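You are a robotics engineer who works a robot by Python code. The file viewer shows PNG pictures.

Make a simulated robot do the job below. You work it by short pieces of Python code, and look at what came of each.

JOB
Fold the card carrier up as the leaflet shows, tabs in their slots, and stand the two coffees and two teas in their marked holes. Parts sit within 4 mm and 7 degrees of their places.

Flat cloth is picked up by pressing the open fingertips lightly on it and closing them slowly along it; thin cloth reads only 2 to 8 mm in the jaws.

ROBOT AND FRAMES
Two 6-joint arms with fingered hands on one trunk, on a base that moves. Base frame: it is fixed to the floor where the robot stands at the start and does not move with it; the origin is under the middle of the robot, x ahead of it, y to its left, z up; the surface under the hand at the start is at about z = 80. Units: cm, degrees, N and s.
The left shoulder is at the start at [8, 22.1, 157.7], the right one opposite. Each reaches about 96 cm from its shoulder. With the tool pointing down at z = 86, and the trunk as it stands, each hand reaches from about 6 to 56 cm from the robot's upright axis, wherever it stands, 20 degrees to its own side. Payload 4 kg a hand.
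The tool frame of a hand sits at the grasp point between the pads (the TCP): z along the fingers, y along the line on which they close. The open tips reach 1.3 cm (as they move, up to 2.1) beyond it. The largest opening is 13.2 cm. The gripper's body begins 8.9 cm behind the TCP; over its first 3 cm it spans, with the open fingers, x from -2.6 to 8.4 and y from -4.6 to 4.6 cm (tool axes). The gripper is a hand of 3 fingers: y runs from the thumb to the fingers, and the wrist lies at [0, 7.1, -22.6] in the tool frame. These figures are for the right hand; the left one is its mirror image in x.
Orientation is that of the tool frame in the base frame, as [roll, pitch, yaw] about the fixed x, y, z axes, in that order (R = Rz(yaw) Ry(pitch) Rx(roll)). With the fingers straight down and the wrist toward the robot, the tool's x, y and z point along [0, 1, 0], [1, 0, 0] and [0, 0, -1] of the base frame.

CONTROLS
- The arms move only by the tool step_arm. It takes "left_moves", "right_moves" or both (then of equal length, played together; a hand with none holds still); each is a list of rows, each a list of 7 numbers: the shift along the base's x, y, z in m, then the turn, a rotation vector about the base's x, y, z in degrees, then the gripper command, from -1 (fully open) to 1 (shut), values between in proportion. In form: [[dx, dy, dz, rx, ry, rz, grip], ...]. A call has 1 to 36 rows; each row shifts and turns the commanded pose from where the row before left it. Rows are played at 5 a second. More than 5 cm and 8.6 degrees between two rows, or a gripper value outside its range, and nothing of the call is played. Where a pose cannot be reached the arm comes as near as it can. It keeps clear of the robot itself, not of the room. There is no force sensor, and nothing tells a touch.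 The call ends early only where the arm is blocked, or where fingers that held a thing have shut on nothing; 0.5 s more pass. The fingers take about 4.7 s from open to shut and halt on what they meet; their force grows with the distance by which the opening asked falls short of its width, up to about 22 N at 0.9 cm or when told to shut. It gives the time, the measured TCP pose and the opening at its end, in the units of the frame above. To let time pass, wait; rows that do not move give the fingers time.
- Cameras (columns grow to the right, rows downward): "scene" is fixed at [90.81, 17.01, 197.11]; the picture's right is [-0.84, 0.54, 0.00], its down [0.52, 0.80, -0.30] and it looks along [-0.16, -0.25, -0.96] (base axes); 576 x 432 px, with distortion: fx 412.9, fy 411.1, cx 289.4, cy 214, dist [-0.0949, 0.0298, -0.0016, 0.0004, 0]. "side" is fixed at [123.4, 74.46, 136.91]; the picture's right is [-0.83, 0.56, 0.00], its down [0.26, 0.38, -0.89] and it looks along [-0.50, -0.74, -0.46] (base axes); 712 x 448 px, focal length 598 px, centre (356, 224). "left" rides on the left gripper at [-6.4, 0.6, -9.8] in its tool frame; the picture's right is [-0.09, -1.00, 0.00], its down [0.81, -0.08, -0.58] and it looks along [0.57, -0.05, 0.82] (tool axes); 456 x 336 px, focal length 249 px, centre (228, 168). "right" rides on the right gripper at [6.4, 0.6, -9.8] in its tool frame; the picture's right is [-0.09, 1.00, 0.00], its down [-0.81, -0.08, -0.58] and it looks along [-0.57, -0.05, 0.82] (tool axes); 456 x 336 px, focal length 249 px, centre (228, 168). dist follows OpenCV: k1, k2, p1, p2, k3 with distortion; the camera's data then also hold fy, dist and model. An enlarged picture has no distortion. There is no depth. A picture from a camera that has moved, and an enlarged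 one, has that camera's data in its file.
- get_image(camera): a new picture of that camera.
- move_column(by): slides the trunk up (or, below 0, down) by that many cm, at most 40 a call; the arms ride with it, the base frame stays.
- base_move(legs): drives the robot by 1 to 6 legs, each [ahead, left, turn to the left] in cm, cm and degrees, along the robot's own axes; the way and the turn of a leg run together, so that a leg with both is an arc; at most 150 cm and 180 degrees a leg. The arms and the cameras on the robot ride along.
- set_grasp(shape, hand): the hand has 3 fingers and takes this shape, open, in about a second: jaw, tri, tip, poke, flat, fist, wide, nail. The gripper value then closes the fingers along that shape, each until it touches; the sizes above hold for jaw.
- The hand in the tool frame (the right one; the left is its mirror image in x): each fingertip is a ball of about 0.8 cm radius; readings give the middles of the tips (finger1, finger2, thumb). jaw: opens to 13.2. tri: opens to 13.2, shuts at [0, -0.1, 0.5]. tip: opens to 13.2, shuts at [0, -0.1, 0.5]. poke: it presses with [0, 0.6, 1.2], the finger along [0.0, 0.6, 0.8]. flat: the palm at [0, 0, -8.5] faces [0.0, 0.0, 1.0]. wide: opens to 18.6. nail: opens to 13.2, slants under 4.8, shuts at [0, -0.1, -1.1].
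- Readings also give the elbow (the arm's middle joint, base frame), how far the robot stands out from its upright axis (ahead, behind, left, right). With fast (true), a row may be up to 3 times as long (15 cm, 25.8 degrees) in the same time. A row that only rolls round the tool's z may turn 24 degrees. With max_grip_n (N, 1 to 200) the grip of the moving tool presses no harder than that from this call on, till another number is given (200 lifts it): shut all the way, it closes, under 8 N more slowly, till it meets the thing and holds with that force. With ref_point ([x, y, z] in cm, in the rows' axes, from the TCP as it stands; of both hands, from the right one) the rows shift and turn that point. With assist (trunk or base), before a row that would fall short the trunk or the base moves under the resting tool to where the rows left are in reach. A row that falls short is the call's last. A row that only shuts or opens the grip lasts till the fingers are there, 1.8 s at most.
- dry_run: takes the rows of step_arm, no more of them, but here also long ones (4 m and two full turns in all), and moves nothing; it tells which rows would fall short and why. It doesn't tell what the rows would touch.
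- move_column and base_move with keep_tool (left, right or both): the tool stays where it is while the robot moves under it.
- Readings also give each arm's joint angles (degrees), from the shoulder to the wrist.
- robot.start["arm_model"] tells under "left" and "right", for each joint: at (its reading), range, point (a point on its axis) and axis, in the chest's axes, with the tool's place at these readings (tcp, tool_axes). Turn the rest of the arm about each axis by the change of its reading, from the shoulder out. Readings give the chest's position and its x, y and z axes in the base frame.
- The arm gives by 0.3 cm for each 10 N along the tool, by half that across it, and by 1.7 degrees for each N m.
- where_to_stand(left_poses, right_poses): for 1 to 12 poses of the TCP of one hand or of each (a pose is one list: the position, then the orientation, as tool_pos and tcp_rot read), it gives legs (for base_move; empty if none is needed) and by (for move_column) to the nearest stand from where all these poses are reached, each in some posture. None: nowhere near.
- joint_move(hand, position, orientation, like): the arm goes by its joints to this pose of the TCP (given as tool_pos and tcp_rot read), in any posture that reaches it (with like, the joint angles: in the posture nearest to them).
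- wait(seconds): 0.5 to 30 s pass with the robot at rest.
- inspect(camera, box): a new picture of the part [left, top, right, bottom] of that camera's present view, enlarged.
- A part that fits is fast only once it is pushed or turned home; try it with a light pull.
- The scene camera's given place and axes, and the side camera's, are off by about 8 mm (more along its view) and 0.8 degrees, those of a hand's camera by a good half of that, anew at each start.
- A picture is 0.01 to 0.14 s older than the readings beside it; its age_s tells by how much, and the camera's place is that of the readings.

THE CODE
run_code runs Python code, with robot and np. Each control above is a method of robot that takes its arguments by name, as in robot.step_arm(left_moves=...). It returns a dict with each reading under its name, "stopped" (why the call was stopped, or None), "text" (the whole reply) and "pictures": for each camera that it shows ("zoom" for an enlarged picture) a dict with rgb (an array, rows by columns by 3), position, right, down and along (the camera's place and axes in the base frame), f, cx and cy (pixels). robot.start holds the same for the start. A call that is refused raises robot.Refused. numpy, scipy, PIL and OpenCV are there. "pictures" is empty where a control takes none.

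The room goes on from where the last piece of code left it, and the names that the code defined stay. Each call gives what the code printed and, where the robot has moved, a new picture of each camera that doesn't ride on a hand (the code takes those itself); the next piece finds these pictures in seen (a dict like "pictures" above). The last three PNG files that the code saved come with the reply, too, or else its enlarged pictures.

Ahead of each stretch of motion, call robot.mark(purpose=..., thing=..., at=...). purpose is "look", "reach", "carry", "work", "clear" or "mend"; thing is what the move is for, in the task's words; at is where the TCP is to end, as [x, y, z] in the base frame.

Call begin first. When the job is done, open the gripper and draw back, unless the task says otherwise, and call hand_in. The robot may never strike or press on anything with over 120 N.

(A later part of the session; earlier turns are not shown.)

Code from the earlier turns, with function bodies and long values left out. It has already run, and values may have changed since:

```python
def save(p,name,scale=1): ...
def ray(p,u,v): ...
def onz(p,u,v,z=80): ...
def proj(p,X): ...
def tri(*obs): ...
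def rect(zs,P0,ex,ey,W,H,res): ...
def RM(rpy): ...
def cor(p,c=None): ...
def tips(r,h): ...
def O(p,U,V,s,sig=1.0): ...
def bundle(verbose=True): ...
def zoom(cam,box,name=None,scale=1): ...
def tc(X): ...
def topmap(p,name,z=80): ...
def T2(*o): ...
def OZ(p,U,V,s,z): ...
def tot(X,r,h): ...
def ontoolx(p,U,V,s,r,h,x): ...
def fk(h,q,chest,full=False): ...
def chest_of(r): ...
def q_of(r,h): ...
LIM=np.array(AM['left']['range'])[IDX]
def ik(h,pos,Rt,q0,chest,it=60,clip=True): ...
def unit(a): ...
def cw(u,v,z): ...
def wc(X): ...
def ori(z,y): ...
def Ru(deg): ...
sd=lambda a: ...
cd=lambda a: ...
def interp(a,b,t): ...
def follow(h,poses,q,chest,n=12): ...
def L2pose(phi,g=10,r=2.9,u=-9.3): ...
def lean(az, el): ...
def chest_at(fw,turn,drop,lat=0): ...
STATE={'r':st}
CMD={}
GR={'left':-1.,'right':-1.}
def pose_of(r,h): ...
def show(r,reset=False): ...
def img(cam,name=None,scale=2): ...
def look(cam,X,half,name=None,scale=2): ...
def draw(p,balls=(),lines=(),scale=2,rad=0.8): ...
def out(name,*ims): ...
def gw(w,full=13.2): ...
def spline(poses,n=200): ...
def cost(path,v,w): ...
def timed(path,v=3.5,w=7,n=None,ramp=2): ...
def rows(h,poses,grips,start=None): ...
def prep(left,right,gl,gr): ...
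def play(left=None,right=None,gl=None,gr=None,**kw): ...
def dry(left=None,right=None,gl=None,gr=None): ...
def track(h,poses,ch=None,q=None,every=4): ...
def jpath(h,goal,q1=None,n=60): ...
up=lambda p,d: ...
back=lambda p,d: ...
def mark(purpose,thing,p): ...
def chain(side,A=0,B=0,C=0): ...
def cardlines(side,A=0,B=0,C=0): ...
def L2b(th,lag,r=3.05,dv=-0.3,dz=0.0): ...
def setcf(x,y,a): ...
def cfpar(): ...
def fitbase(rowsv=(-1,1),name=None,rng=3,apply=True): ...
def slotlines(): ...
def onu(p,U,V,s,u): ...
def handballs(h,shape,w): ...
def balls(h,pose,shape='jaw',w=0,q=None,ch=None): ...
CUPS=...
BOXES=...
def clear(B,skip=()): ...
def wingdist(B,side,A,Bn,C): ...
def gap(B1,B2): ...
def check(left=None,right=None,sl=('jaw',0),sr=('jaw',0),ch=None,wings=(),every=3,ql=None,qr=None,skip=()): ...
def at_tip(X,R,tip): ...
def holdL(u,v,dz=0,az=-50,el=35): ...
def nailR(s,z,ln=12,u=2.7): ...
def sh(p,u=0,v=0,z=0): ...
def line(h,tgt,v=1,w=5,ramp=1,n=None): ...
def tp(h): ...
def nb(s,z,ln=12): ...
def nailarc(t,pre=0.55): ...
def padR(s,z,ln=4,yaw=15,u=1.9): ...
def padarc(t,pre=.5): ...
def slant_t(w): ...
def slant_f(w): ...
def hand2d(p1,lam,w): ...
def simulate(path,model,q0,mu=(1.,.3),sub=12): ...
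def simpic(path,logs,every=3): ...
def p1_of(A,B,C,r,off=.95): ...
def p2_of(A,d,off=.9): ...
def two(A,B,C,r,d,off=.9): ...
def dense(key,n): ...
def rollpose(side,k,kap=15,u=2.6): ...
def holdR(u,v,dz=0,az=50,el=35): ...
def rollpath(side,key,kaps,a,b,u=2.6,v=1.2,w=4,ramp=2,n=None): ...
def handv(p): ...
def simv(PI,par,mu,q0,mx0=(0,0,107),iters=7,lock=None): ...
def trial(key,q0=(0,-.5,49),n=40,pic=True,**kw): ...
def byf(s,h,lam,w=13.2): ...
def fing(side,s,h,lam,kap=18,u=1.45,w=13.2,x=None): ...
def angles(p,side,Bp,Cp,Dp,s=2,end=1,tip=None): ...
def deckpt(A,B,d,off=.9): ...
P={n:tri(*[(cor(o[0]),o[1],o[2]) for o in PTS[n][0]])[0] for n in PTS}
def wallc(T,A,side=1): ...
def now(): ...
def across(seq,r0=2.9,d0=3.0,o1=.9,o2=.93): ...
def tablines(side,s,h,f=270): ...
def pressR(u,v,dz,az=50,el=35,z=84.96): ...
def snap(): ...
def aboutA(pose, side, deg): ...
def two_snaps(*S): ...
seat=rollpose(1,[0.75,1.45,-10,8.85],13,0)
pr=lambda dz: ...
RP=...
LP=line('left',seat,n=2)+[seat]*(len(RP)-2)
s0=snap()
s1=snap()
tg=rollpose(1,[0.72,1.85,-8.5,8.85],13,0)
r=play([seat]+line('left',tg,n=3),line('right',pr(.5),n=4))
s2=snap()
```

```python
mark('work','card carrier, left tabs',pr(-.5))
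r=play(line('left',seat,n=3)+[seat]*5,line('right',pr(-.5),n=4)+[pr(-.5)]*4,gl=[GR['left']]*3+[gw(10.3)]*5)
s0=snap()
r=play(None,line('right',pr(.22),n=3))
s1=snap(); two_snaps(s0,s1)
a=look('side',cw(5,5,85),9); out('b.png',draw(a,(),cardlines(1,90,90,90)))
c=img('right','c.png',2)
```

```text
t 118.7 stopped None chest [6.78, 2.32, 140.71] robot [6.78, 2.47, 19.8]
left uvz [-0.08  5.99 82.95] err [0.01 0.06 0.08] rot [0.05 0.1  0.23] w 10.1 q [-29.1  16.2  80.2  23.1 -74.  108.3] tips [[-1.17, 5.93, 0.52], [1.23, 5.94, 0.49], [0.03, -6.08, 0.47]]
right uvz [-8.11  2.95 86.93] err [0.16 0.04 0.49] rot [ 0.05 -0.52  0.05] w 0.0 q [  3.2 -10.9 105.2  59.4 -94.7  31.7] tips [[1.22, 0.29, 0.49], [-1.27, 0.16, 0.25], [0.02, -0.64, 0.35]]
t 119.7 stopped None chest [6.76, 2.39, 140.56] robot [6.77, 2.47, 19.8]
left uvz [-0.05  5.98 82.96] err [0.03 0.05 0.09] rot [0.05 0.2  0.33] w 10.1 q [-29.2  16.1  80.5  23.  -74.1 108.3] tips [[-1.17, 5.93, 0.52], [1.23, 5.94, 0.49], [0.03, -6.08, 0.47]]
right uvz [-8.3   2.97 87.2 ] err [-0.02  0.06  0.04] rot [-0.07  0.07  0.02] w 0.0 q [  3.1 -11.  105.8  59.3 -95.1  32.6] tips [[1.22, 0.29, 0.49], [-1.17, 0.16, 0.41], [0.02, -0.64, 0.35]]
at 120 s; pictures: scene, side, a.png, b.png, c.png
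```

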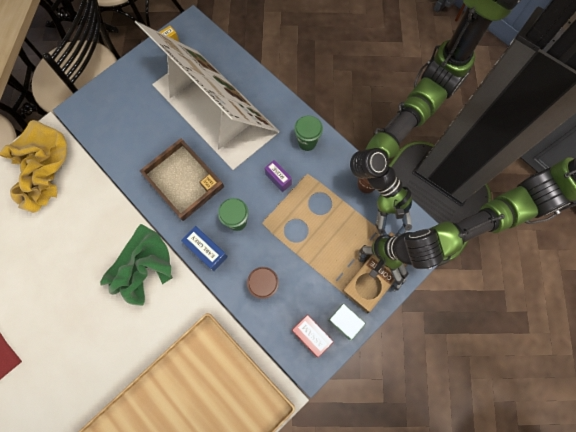

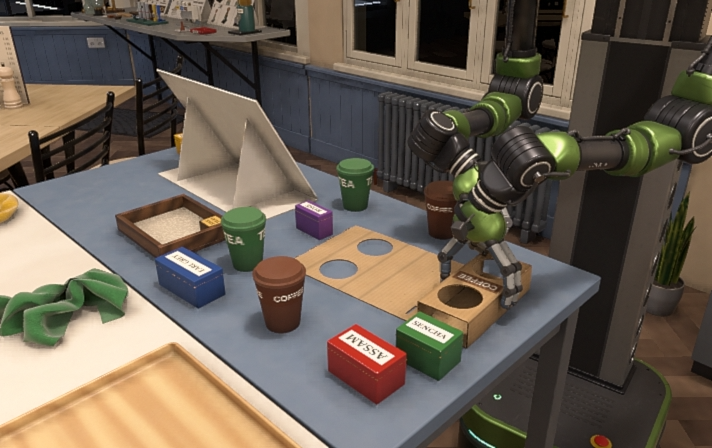

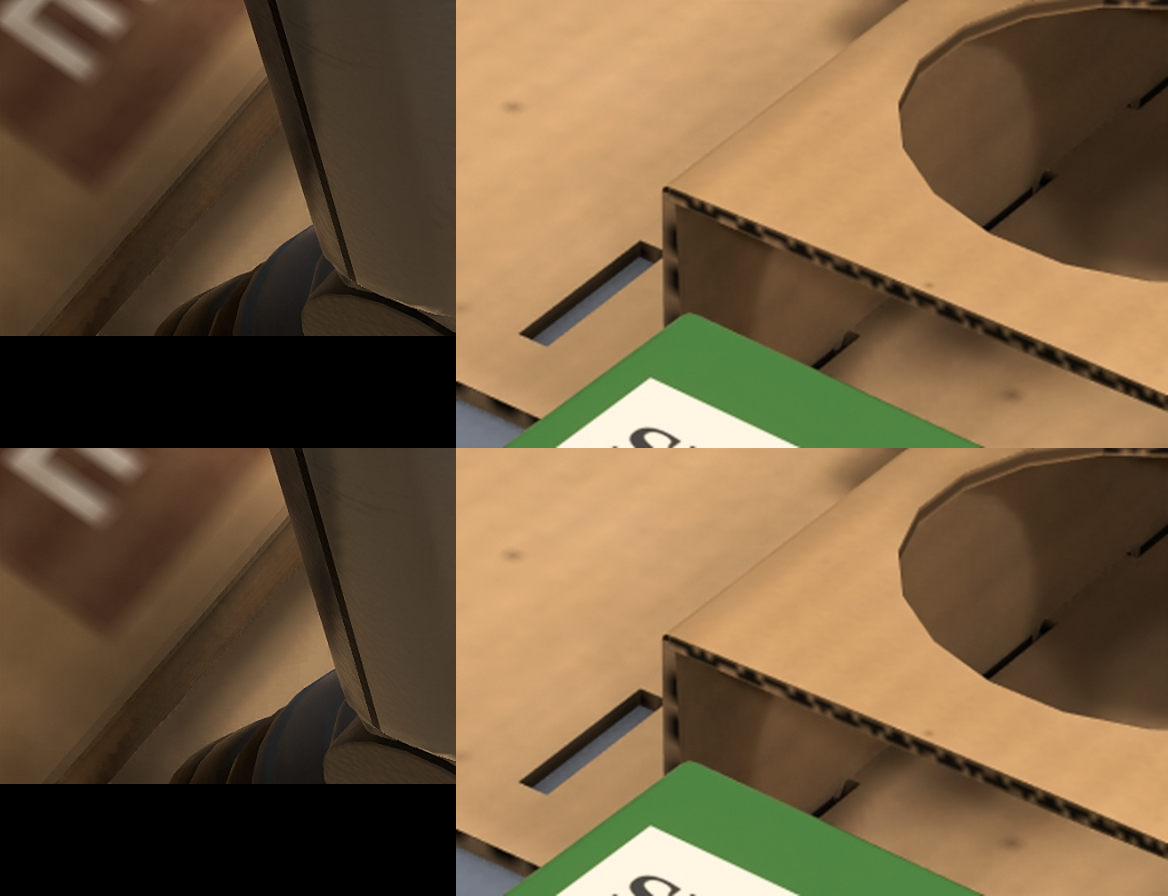

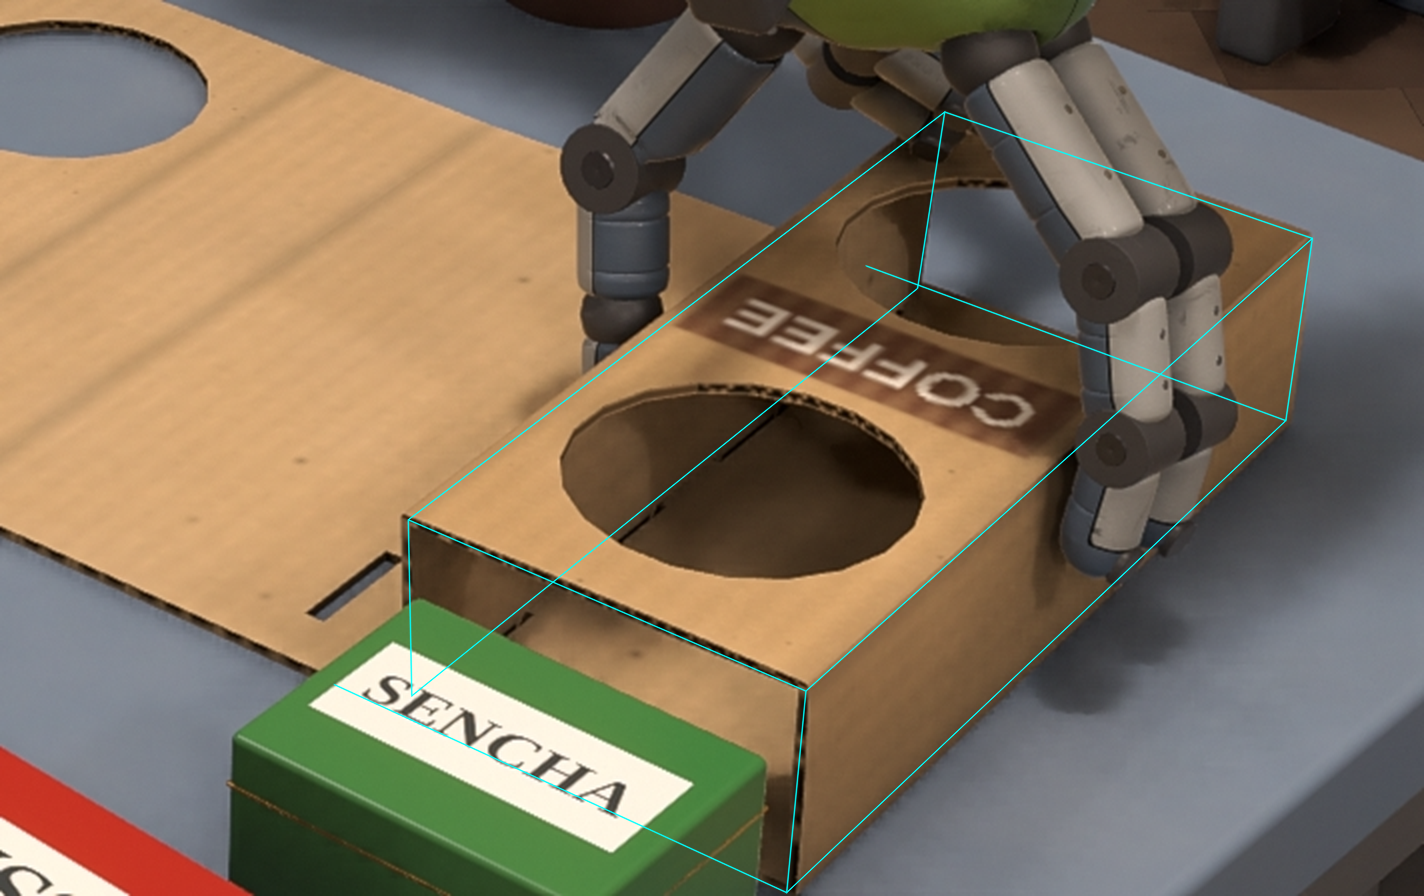

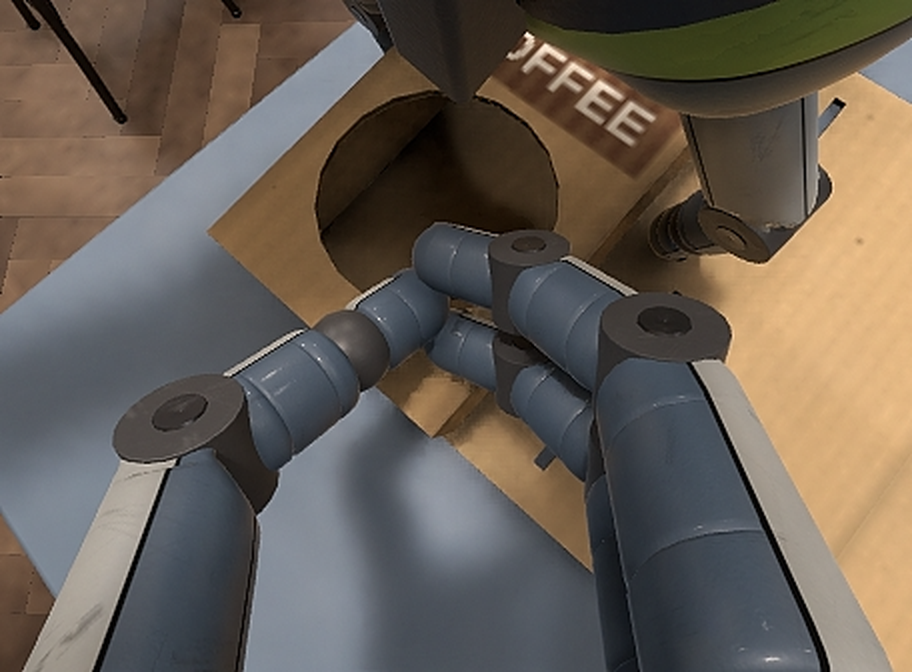

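```python
mark('work','card carrier, left tabs',pr(-1.2))
r=play(None,[pr(-.1),pr(-.5),pr(-.9),pr(-1.2),pr(-1.2),pr(-1.2)])
s0=snap()
tg=rollpose(1,[0.75,1.7,-8.8,8.85],13,0)
mark('work','card carrier, left tabs (light pull)',tg)
r=play([seat]*8+line('left',tg,n=2),line('right',pr(.5),n=5)+[pr(.5)]*5,gl=[GR['left']]*2+[gw(8.4)]*8)
s1=snap(); two_snaps(s0,s1)
```

```text
t 121.2 stopped None chest [6.69, 2.35, 140.77] robot [6.78, 2.47, 19.8]
left uvz [-0.09  5.99 82.95] err [-0.    0.06  0.08] rot [0.05 0.1  0.23] w 10.1 q [-29.1  16.3  80.1  23.1 -73.9 108.2] tips [[-1.17, 5.93, 0.52], [1.23, 5.94, 0.49], [0.03, -6.08, 0.47]]
right uvz [-8.12  3.01 86.85] err [0.16 0.1  1.11] rot [ 0.36 -0.92  0.07] w 0.0 q [  3.3 -10.8 104.8  59.6 -94.3  31. ] tips [[1.22, 0.29, 0.49], [-1.21, 0.1, 0.17], [0.02, -0.64, 0.35]]
t 123.8 stopped None chest [6.86, 2.36, 140.8] robot [6.78, 2.47, 19.8]
left uvz [-0.08  5.99 83.  ] err [ 0.01  0.03 -0.01] rot [0.28 0.44 0.2 ] w 8.83 q [-28.6  15.9  80.8  24.4 -74.1 107.9] tips [[-1.27, 5.37, 0.52], [1.18, 5.27, 0.53], [0.06, -5.35, 0.4]]
right uvz [-8.41  2.99 87.24] err [-0.14  0.08 -0.2 ] rot [-0.07  0.07  0.02] w 0.0 q [  3.  -11.  106.3  59.4 -95.2  33. ] tips [[1.19, 0.24, 0.37], [-1.15, 0.16, 0.41], [-0.03, -0.57, 0.4]]
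at 124 s; pictures: scene, side, a.png
```

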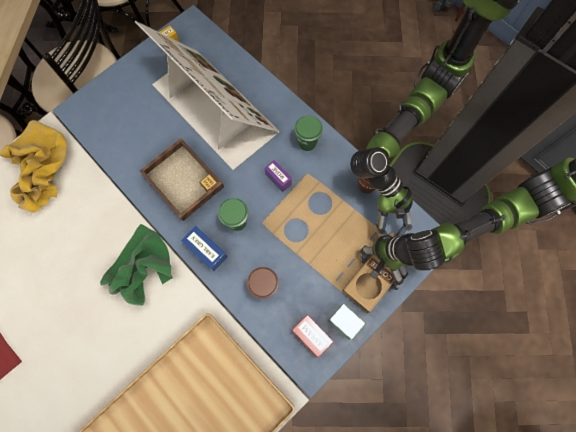

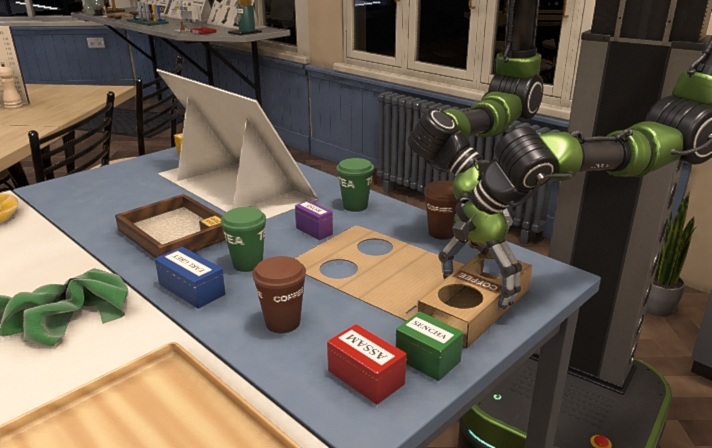

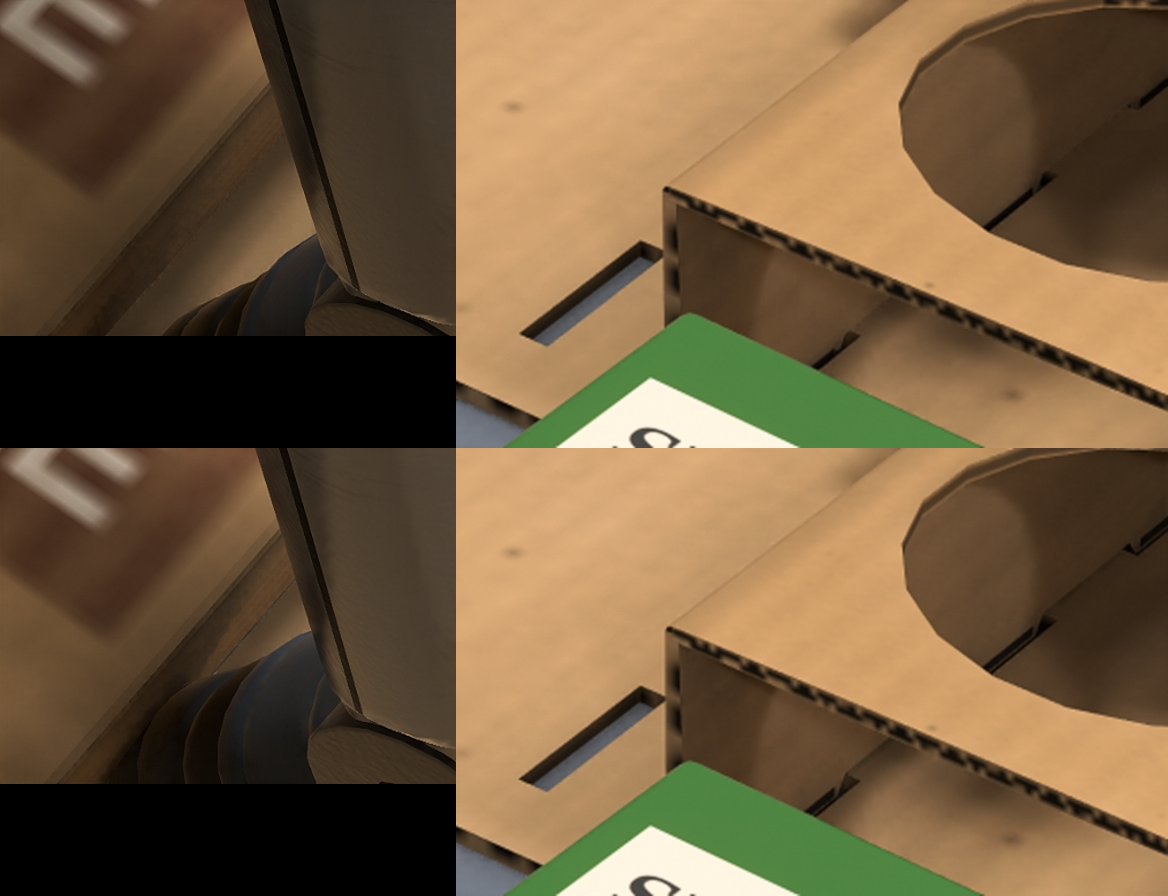

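```python
fitbase(rowsv=(-1,),rng=1)
for n,(c_,a_,hw,zt) in BOXES.items():
    Rb=np.array([[cd(a_),-sd(a_)],[sd(a_),cd(a_)]]); print(n,[wc(np.r_[c_+Rb@(np.array(hw)*s),zt]).round(1).tolist() for s in ((1,1),(1,-1),(-1,-1),(-1,1))])
print({n:wc(np.r_[c_,80])[:2].round(1) for n,c_ in CUPS.items()}); print([wc(P[n]).round(1) for n in ('TL','TR','lb1','lb2','lb3')])
ch=chest_of(r); qr0=np.array([-20,10,70,-100,-80,-70.])
def ikbest(h,po,ch=None,seeds=None):
    o=[]
    for s in seeds:
        q_,e=ik(h,*po,np.array(s,float),ch or chest_of(STATE['r']))
        if e<.1 and not any(np.abs(q_-x).max()<3 for x in o): o.append(q_)
    return o
rs=np.random.RandomState(0); SEEDS=[q_of(r,'right')]+[LIM[:,0]+(LIM[:,1]-LIM[:,0])*(.15+.7*rs.rand(6)) for _ in range(10)]
print(ikbest('right',fing(-1,27.7,.9,50,20,u=4),seeds=SEEDS))
```

```text
base [61.98 10.73 16.39] change [-0.08 -0.02  0.12] score -0.82
rose [[-0.8, -30.7, 85.5], [-1.7, -38.4, 85.5], [-5.5, -38.0, 85.5], [-4.6, -30.2, 85.5]]
sencha [[19.8, 11.6, 85.5], [19.6, 3.8, 85.5], [13.4, 4.0, 85.5], [13.6, 11.8, 85.5]]
assam [[29.0, 7.2, 85.5], [28.0, -2.5, 85.5], [21.8, -1.8, 85.5], [22.9, 7.9, 85.5]]
earl [[30.1, -30.0, 85.5], [30.0, -42.4, 85.5], [24.4, -42.4, 85.5], [24.5, -30.0, 85.5]]
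tray [[25.7, -46.7, 84.0], [23.2, -67.5, 84.0], [6.9, -65.6, 84.0], [9.5, -44.7, 84.0]]
{'cofN': array([-19.5, -13.1]), 'cofF': array([ 23.7, -15.9]), 'teaF': array([ 14.8, -34.7]), 'teaN': array([-18.4, -35.7])}
[array([ -0.4, -46.4, 106.6]), array([ -5.5, -88.3, 106.4]), array([  3.5, -47.1,  80.1]), array([ -1.5, -89. ,  80. ]), array([-15.3, -44.6,  80.2])]
[array([  38.1 ,   30.35,   40.25,   84.89, -108.97,   57.42]), array([  38.1 ,   30.3 ,   40.32,  -95.1 ,  108.97, -122.54])]
at 124 s; pictures: 330_zoom.png
```

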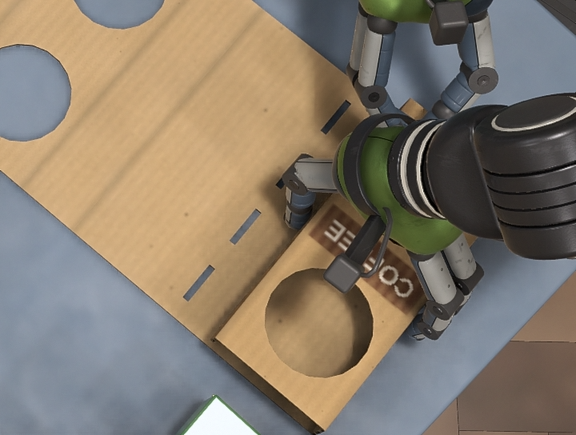

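```python
qs=np.array([38,30,40,85,-109,57.])
def ev1(po,w=13.2,h='right',q0=qs):
    q_,e=ik(h,*po,q0,ch); B=balls(h,po,'jaw',w,q_,ch); c_=clear(B); k=min(c_,key=c_.get); return e,q_[4],k,c_[k]
for name,s_,h_ in (('C',27.7,.95),('A',18,1.8)):
  for sl_ in (0,5):
    print(name,'slide',sl_)
    for lam in (40,50,60,70):
        o=[]
        for kap in (10,20,30,40,50):
            best=None
            for u in (np.arange(-9,9.1,1.5) if name=='C' else [-1,1]):
                e,q5,k,cl=ev1(sh(fing(-1,s_,h_,lam,kap,u=u),0,sl_,0))
                sc=cl-10*e
                if best is None or sc>best[0]: best=(sc,u,e,q5,k,cl)
            o.append(f"k{kap} u{best[1]} e{best[2]:.1f} q{best[3]:.0f} {best[4][:4]} {best[5]:.1f}")
        print(' lam',lam,' | '.join(o))
```

```text
C slide 0
 lam 40 k10 u7.5 e0.0 q-104 teaF 2.4 | k20 u9.0 e0.0 q-101 teaF 2.1 | k30 u-9.0 e0.0 q-111 teaN 1.4 | k40 u9.0 e0.0 q-91 leaf 1.3 | k50 u9.0 e0.0 q-86 teaN 1.1
 lam 50 k10 u3.0 e0.0 q-113 leaf -1.0 | k20 u6.0 e0.0 q-107 leaf -0.6 | k30 u-7.5 e0.0 q-113 teaN 0.5 | k40 u9.0 e0.0 q-96 leaf -0.5 | k50 u9.0 e0.0 q-90 teaN 0.1
 lam 60 k10 u3.0 e2.6 q-115 leaf -2.6 | k20 u1.5 e0.2 q-115 leaf -2.4 | k30 u-4.5 e0.0 q-114 rose -1.1 | k40 u9.0 e0.0 q-102 leaf -0.8 | k50 u9.0 e0.0 q-95 leaf -0.7
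 lam 70 k10 u3.0 e5.7 q-115 leaf -3.2 | k20 u1.5 e3.0 q-115 leaf -2.3 | k30 u1.5 e0.9 q-115 leaf -3.6 | k40 u-4.5 e0.0 q-112 teaN -2.3 | k50 u9.0 e0.1 q-104 leaf -1.0
C slide 5
 lam 40 k10 u6.0 e0.0 q-104 teaF 6.0 | k20 u9.0 e0.0 q-97 teaF 5.8 | k30 u9.0 e0.0 q-92 leaf 5.6 | k40 u9.0 e0.0 q-86 teaN 4.4 | k50 u9.0 e0.0 q-80 teaN 2.0
 lam 50 k10 u4.5 e0.0 q-109 leaf 3.9 | k20 u7.5 e0.0 q-103 leaf 3.9 | k30 u9.0 e0.0 q-97 leaf 3.7 | k40 u9.0 e0.0 q-91 rose 2.5 | k50 u9.0 e0.0 q-85 teaN 0.3
 lam 60 k10 u3.0 e0.6 q-115 leaf 1.5 | k20 u6.0 e0.0 q-109 leaf 1.9 | k30 u7.5 e0.0 q-103 rose 1.4 | k40 u7.5 e0.0 q-96 rose 0.1 | k50 u9.0 e0.0 q-90 teaN -1.0
 lam 70 k10 u3.0 e3.6 q-115 leaf 0.5 | k20 u3.0 e1.2 q-115 leaf 0.1 | k30 u4.5 e0.0 q-111 rose -0.2 | k40 u6.0 e0.0 q-103 rose -1.4 | k50 u9.0 e0.0 q-95 rose -2.4
A slide 0
 lam 40 k10 u1 e0.0 q-104 leaf 8.4 | k20 u1 e0.0 q-98 teaN 6.9 | k30 u1 e0.0 q-92 teaN 4.8 | k40 u1 e0.0 q-85 teaN 2.3 | k50 u1 e0.0 q-79 teaN 0.8
 lam 50 k10 u1 e0.0 q-108 leaf 5.8 | k20 u1 e0.0 q-102 teaN 4.5 | k30 u1 e0.0 q-96 teaN 2.3 | k40 u1 e0.0 q-89 teaN -0.4 | k50 u1 e0.0 q-83 teaN -1.8
 lam 60 k10 u1 e0.0 q-112 rose 3.0 | k20 u1 e0.0 q-106 teaN 2.4 | k30 u1 e0.0 q-100 teaN -0.1 | k40 u1 e0.0 q-94 teaN -2.8 | k50 u1 e0.0 q-87 teaN -4.3
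 lam 70 k10 u1 e2.5 q-115 rose -0.5 | k20 u-1 e0.0 q-112 teaN -0.7 | k30 u1 e0.0 q-105 teaN -2.4 | k40 u1 e0.0 q-98 teaN -3.9 | k50 u-1 e0.0 q-92 teaN -4.4
A slide 5
 lam 40 k10 u1 e0.0 q-98 cofN 9.2 | k20 u1 e0.0 q-92 cofN 7.9 | k30 u1 e0.0 q-85 cofN 6.6 | k40 u1 e0.0 q-78 cofN 5.1 | k50 u1 e0.0 q-71 cofN 2.6
 lam 50 k10 u1 e0.0 q-102 rose 6.3 | k20 u1 e0.0 q-96 rose 5.8 | k30 u1 e0.0 q-89 teaN 4.1 | k40 u1 e0.0 q-82 teaN 2.4 | k50 u1 e0.0 q-76 teaN 2.3
 lam 60 k10 u-1 e0.0 q-108 rose 3.0 | k20 u1 e0.0 q-101 rose 2.7 | k30 u1 e0.0 q-94 teaN 1.5 | k40 u1 e0.0 q-87 teaN -0.2 | k50 u1 e0.0 q-80 teaN 0.2
 lam 70 k10 u-1 e0.0 q-113 rose -0.6 | k20 u-1 e0.0 q-107 teaN -0.1 | k30 u1 e0.0 q-99 teaN -0.8 | k40 u1 e0.0 q-92 teaN -1.4 | k50 u1 e0.0 q-85 teaN -0.6
at 124 s; pictures: none, as the robot has not moved
```

```python
seat2=rollpose(1,[0.85,1.3,-10.3,8.85],13,0)
SL=5.0
pre=sh(fing(-1,31.2,1.3,48,14,u=4.5),0,SL,0)
m1=sh(interp(CMD['right'],pre,.12),0,0,3); m2=sh(interp(CMD['right'],pre,.5),1,0,5.5); m3=sh(interp(CMD['right'],pre,.88),0,0,3)
RP=timed(spline([CMD['right'],m1,m2,m3,pre]),n=22,v=3,w=7)
slid=sh(seat2,0,SL,0)
LP=line('left',seat2,n=2)+[seat2]*3+timed([interp(seat2,slid,t) for t in np.linspace(0,1,20)],n=12)
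LP+= [slid]*(len(RP)-len(LP))
check(LP,RP,sl=('jaw',8.7),sr=('jaw',[min(13.2,.6*i) for i in range(22)]),wings=[(1,90,90,90)],every=2);
```

```text
0 l [-0.   6.  82.9] q[-29  16  80  24 -74 107] e0.0 sencha 11.4 low 80.8 w1 -0.4 | r [-8.   2.6 87.8] q[  4 -10 106  60 -96  34] e0.0 cofN 5.3 low 85.8 w1 0.9 |  gap 1.8
2 l [-0.1  6.  82.7] q[-29  16  79  23 -74 108] e0.0 sencha 11.4 low 80.6 w1 -0.4 | r [-7.1  1.  89.7] q[   7   -8  107   63 -100   38] e0.0 cofN 5.9 low 87.6 w1 3.1 |  gap 0.8
4 l [-0.1  6.  82.7] q[-29  16  79  23 -74 108] e0.0 sencha 11.4 low 80.6 w1 -0.4 | r [-5.7 -1.4 91.1] q[  12   -5  105   67 -104   44] e0.0 cofN 6.6 low 88.8 w1 5.5 |  gap 1.3
6 l [-0.1  6.5 82.7] q[-28  16  80  23 -74 107] e0.0 sencha 11.4 low 80.6 w1 -0.8 | r [-4.  -3.9 92. ] q[  16   -1  102   70 -107   49] e0.0 cofN 7.8 low 89.4 w1 7.3 |  gap 1.4
8 l [-0.1  7.5 82.7] q[-27  15  81  24 -75 106] e0.0 sencha 11.4 low 80.6 w1 -1.0 | r [-2.2 -6.4 92.6] q[  19    3   97   74 -109   54] e0.0 cofN 9.4 low 89.6 w1 9.1 |  gap 3.6
10 l [-0.1  8.5 82.7] q[-26  15  82  24 -75 105] e0.0 sencha 11.4 low 80.6 w1 -0.8 | r [-0.6 -9.  92.9] q[  23    7   91   77 -111   59] e0.0 cofN 11.1 low 89.5 w1 11.1 |  gap 6.8
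12 l [-0.1  9.5 82.7] q[-25  14  82  24 -76 104] e0.0 sencha 11.4 low 80.6 w1 -0.8 | r [  0.8 -11.8  92.7] q[  26   11   85   80 -111   62] e0.0 leaflet 9.7 low 88.7 w1 13.0 |  gap 10.3
14 l [-0.1 10.5 82.7] q[-24  14  83  25 -77 103] e0.0 sencha 11.4 low 80.6 w1 -0.8 | r [  2.  -14.7  92.1] q[  29   16   77   82 -112   65] e0.0 leaflet 6.2 low 87.5 w1 14.8 |  gap 13.9
16 l [-0.1 11.  82.7] q[-23  13  84  25 -77 103] e0.0 sencha 11.5 low 80.6 w1 -0.8 | r [  3.2 -17.4  91.1] q[  32   20   67   83 -111   67] e0.0 leaflet 3.0 low 85.9 w1 16.6 |  gap 17.1
18 l [-0.1 11.  82.7] q[-23  13  84  25 -77 103] e0.0 sencha 11.5 low 80.6 w1 -0.8 | r [  4.5 -19.9  89.7] q[  34   26   55   83 -111   66] e0.0 leaflet 0.9 low 83.9 w1 18.2 |  gap 19.7
20 l [-0.1 11.  82.7] q[-23  13  84  25 -77 103] e0.0 sencha 11.5 low 80.6 w1 -0.8 | r [  5.4 -21.5  87.9] q[  35   31   42   82 -110   62] e0.0 leaflet 0.7 low 81.5 w1 18.8 |  gap 20.9
21 l [-0.1 11.  82.7] q[-23  13  84  25 -77 103] e0.0 sencha 11.5 low 80.6 w1 -0.8 | r [  5.5 -21.8  87.5] q[  35   33   38   82 -109   60] e0.0 leaflet 0.8 low 80.9 w1 18.9 |  gap 21.0
max dq 8
at 124 s; pictures: none, as the robot has not moved
```

```python
pre=sh(fing(-1,31.0,1.5,37,15,u=5),0,SL,0)
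m1=sh(interp(CMD['right'],pre,.12),-1.4,-.5,2.2); m2=sh(interp(CMD['right'],pre,.5),-.3,0,4); m3=sh(interp(CMD['right'],pre,.88),0,0,2.2)
RP=timed(spline([CMD['right'],m1,m2,m3,pre]),n=21,v=3,w=7)
LP=line('left',seat2,n=2)+[seat2]*3+timed([interp(seat2,slid,t) for t in np.linspace(0,1,20)],n=11)
def tilt(pose,deg,v0):
    Rm=Ru(-deg); c_=cw(0,v0,80); return (c_+Rm@(pose[0]-c_),Rm@pose[1])
LP+=[tilt(slid,d,10.7+SL) for d in (.5,1.3,2.2,3,3.5)]
print(wc(LP[-1][0]),wc(slid[0]))
check(LP,RP,sl=('jaw',8.7),sr=('jaw',[min(13.2,.6*i) for i in range(22)]),every=2);
```

```text
[-0.09 11.2  83.03] [-0.09 11.02 82.75]
0 l [-0.   6.  82.9] q[-29  16  80  24 -74 107] e0.0 sencha 11.4 low 80.8 | r [-8.2  2.5 87.8] q[  4 -10 106  60 -96  34] e0.0 cofN 5.1 low 85.7 |  gap 1.9
2 l [-0.1  6.  82.7] q[-29  16  79  23 -74 108] e0.0 sencha 11.4 low 80.6 | r [-8.   0.4 89.2] q[   8  -10  107   62 -100   38] e0.0 cofN 5.1 low 87.1 |  gap 1.9
4 l [-0.1  6.  82.7] q[-29  16  79  23 -74 108] e0.0 sencha 11.4 low 80.6 | r [-7.  -2.4 90.1] q[  13   -7  106   65 -104   44] e0.0 cofN 5.2 low 87.9 |  gap 3.0
6 l [-0.1  6.6 82.7] q[-28  16  80  23 -74 107] e0.0 sencha 11.4 low 80.6 | r [-5.1 -4.8 90.7] q[  16   -3  103   68 -106   49] e0.0 cofN 6.3 low 88.1 |  gap 3.1
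8 l [-0.1  7.7 82.7] q[-27  15  81  24 -75 106] e0.0 sencha 11.4 low 80.6 | r [-2.9 -7.  91. ] q[  19    1   98   70 -107   54] e0.0 cofN 7.9 low 88.1 |  gap 4.6
10 l [-0.1  8.8 82.7] q[-26  15  82  24 -75 105] e0.0 sencha 11.4 low 80.6 | r [-0.9 -9.5 91.1] q[  22    5   93   72 -108   59] e0.0 cofN 9.7 low 87.8 |  gap 7.3
12 l [-0.1  9.9 82.7] q[-25  14  83  25 -76 104] e0.0 sencha 11.4 low 80.6 | r [  0.8 -12.1  90.8] q[  25   10   87   74 -108   62] e0.0 leaflet 11.1 low 87.1 |  gap 10.7
14 l [-0.1 10.8 82.7] q[-24  13  83  25 -77 103] e0.0 sencha 11.5 low 80.6 | r [  2.4 -14.6  90.1] q[  27   14   80   75 -108   65] e0.0 leaflet 8.0 low 86.0 |  gap 13.8
16 l [-0.1 11.  82.8] q[-23  13  84  26 -77 103] e0.0 sencha 11.5 low 80.7 | r [  4.  -17.2  89.2] q[  29   18   72   76 -107   67] e0.0 leaflet 5.2 low 84.6 |  gap 16.2
18 l [-0.1 11.1 82.9] q[-22  13  84  27 -77 102] e0.0 sencha 11.6 low 81.0 | r [  5.4 -19.5  87.7] q[  31   23   61   76 -105   67] e0.0 leaflet 3.1 low 82.6 |  gap 18.4
20 l [-0.1 11.2 83. ] q[-22  12  85  29 -77 101] e0.0 sencha 11.7 low 81.2 | r [  6.  -20.6  86.7] q[  32   26   55   75 -104   66] e0.0 leaflet 2.5 low 81.2 |  gap 19.2
max dq 5
at 124 s; pictures: none, as the robot has not moved
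```

```python
mark('reach','card carrier, right end flap',pre)
r=play(LP,RP,gl=[GR['left']]*2+[gw(7.6)]*(len(LP)-2),gr=[1]*2+[-1]*(len(RP)-2))
x_=cfpar(); o_=cw(0,SL,0); setcf(o_[0],o_[1],x_[2])
a=look('side',cw(8,3,83),6); out('a.png',draw(a,(),[]))
b=look('side',cw(3,-14,84),15); out('b.png',draw(b,(),cardlines(-1,0,0,0)))
c=img('right','c.png',2)
```

```text
t 129.3 stopped None chest [6.95, 2.43, 140.65] robot [6.77, 2.47, 19.8]
left uvz [-0.03 11.09 83.03] err [ 0.05 -0.11  0.  ] rot [0.13 0.5  0.2 ] w 5.68 q [-21.9  12.1  86.   28.5 -77.6 102.3] tips [[-1.27, 3.86, 0.56], [1.18, 3.7, 0.52], [-0.04, -3.57, 0.44]]
right uvz [  6.   -20.44  86.6 ] err [-0.03  0.11 -0.13] rot [-0.1  -0.26  0.15] w 13.08 q [  31.9   24.8   57.6   75.5 -104.9   66. ] tips [[1.22, 7.35, 0.55], [-1.24, 7.37, 0.54], [-0.04, -7.48, 0.45]]
at 129 s; pictures: scene, side, a.png, b.png, c.png
```

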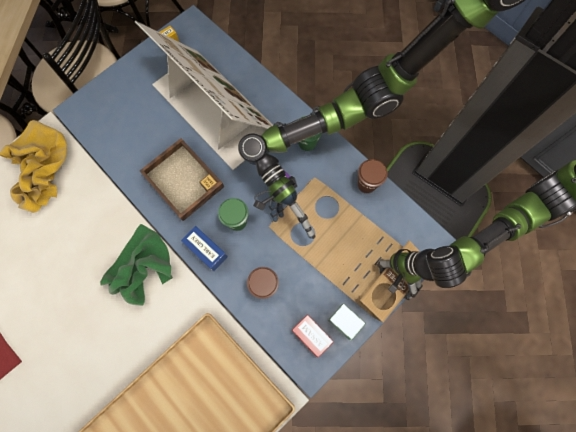

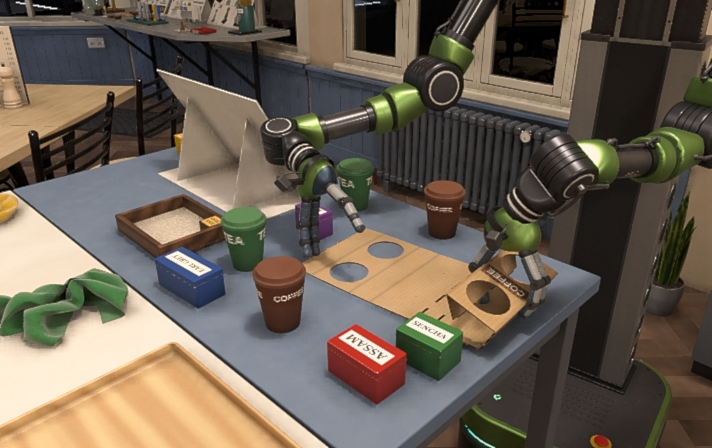

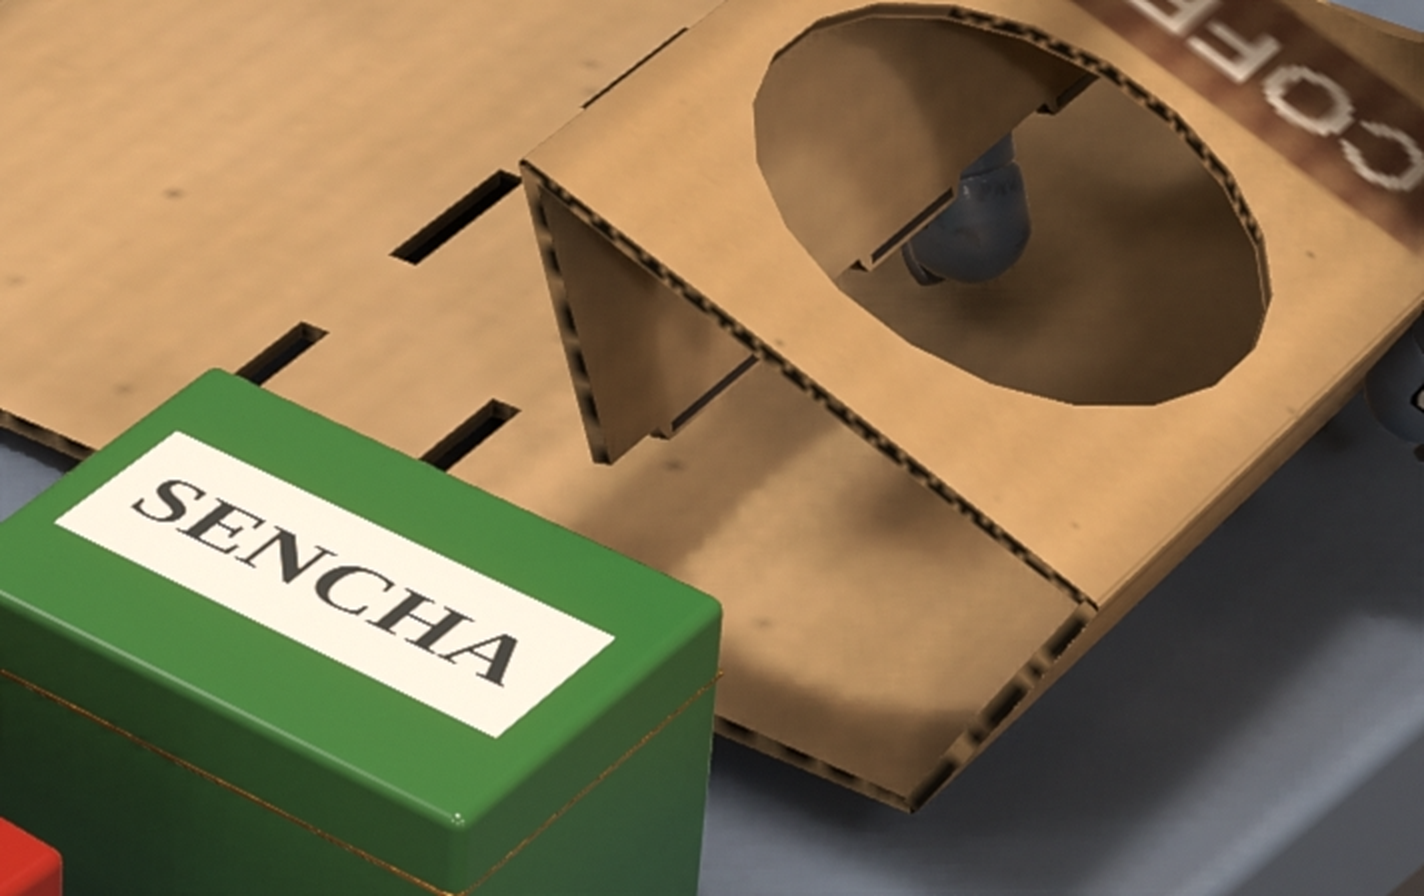

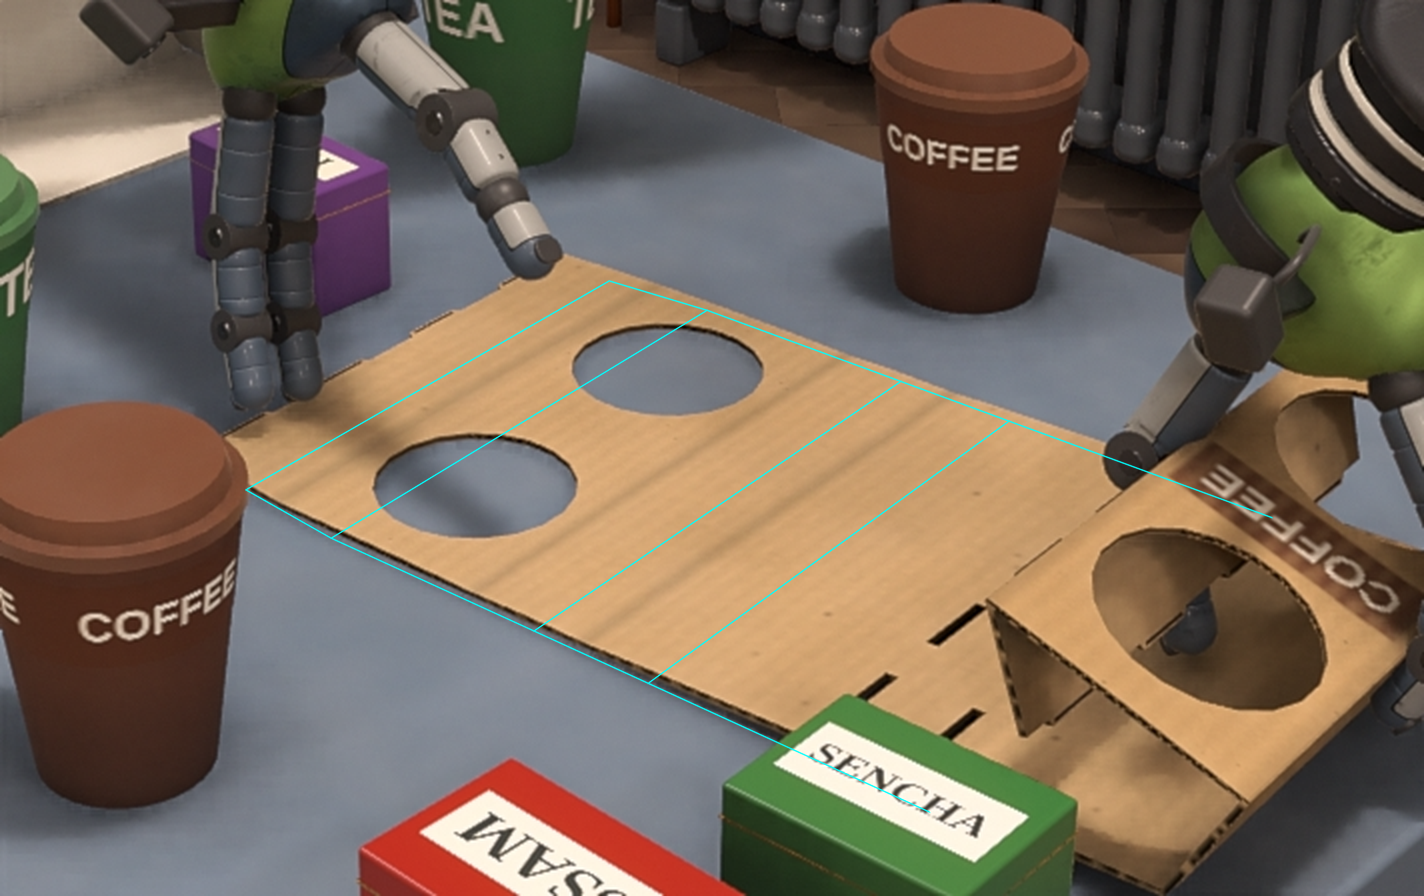

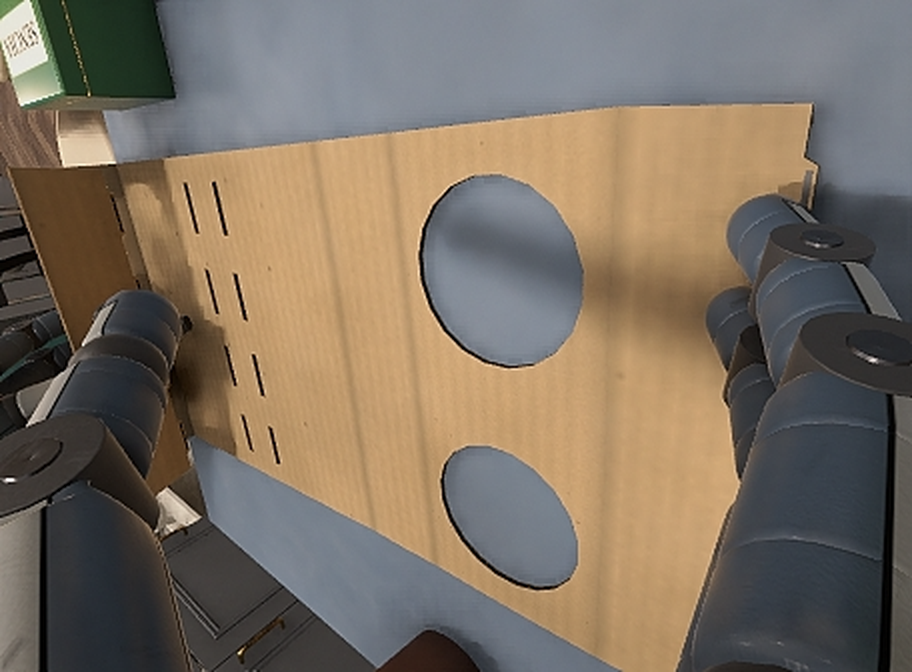

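```python
r=now()
fitbase(rowsv=(-1,1),rng=3)
T=tips(r,'left'); print(wc(T)); print(wc(tips(r,'right')))
a=look('side',cw(8,6,84),9); out('a.png',draw(a,T,cardlines(1,90,90,90)[:2]))
b=look('scene',cw(0,-5,83),24); out('b.png',draw(b,(),slotlines()))
c=img('left','c.png',2)
```

```text
t 129.9 stopped None chest [6.96, 2.43, 140.65] robot [6.77, 2.47, 19.8]
left uvz [-0.03  6.09 83.03] err [ 0.05 -0.11  0.  ] rot [0.13 0.5  0.2 ] w 5.73 q [-21.9  12.1  86.   28.5 -77.6 102.3] tips [[-1.27, 3.86, 0.56], [1.18, 3.7, 0.52], [0.02, -3.67, 0.32]]
right uvz [  6.   -25.43  86.61] err [-0.03  0.12 -0.12] rot [-0.1  -0.26  0.15] w 13.08 q [  31.9   24.8   57.6   75.5 -104.9   66. ] tips [[1.22, 7.35, 0.55], [-1.24, 7.37, 0.54], [-0.04, -7.48, 0.45]]
base [61.07 12.87 15.85] change [ 0.5  -2.66 -0.54] score -0.91
[[ 1.47 12.66 83.23]
 [-0.93 12.54 82.72]
 [ 0.25  5.18 82.27]]
[[  7.9  -28.42  82.03]
 [  5.52 -28.08  81.51]
 [  6.47 -16.43  90.75]]
at 130 s; pictures: scene, side, a.png, b.png, c.png
```

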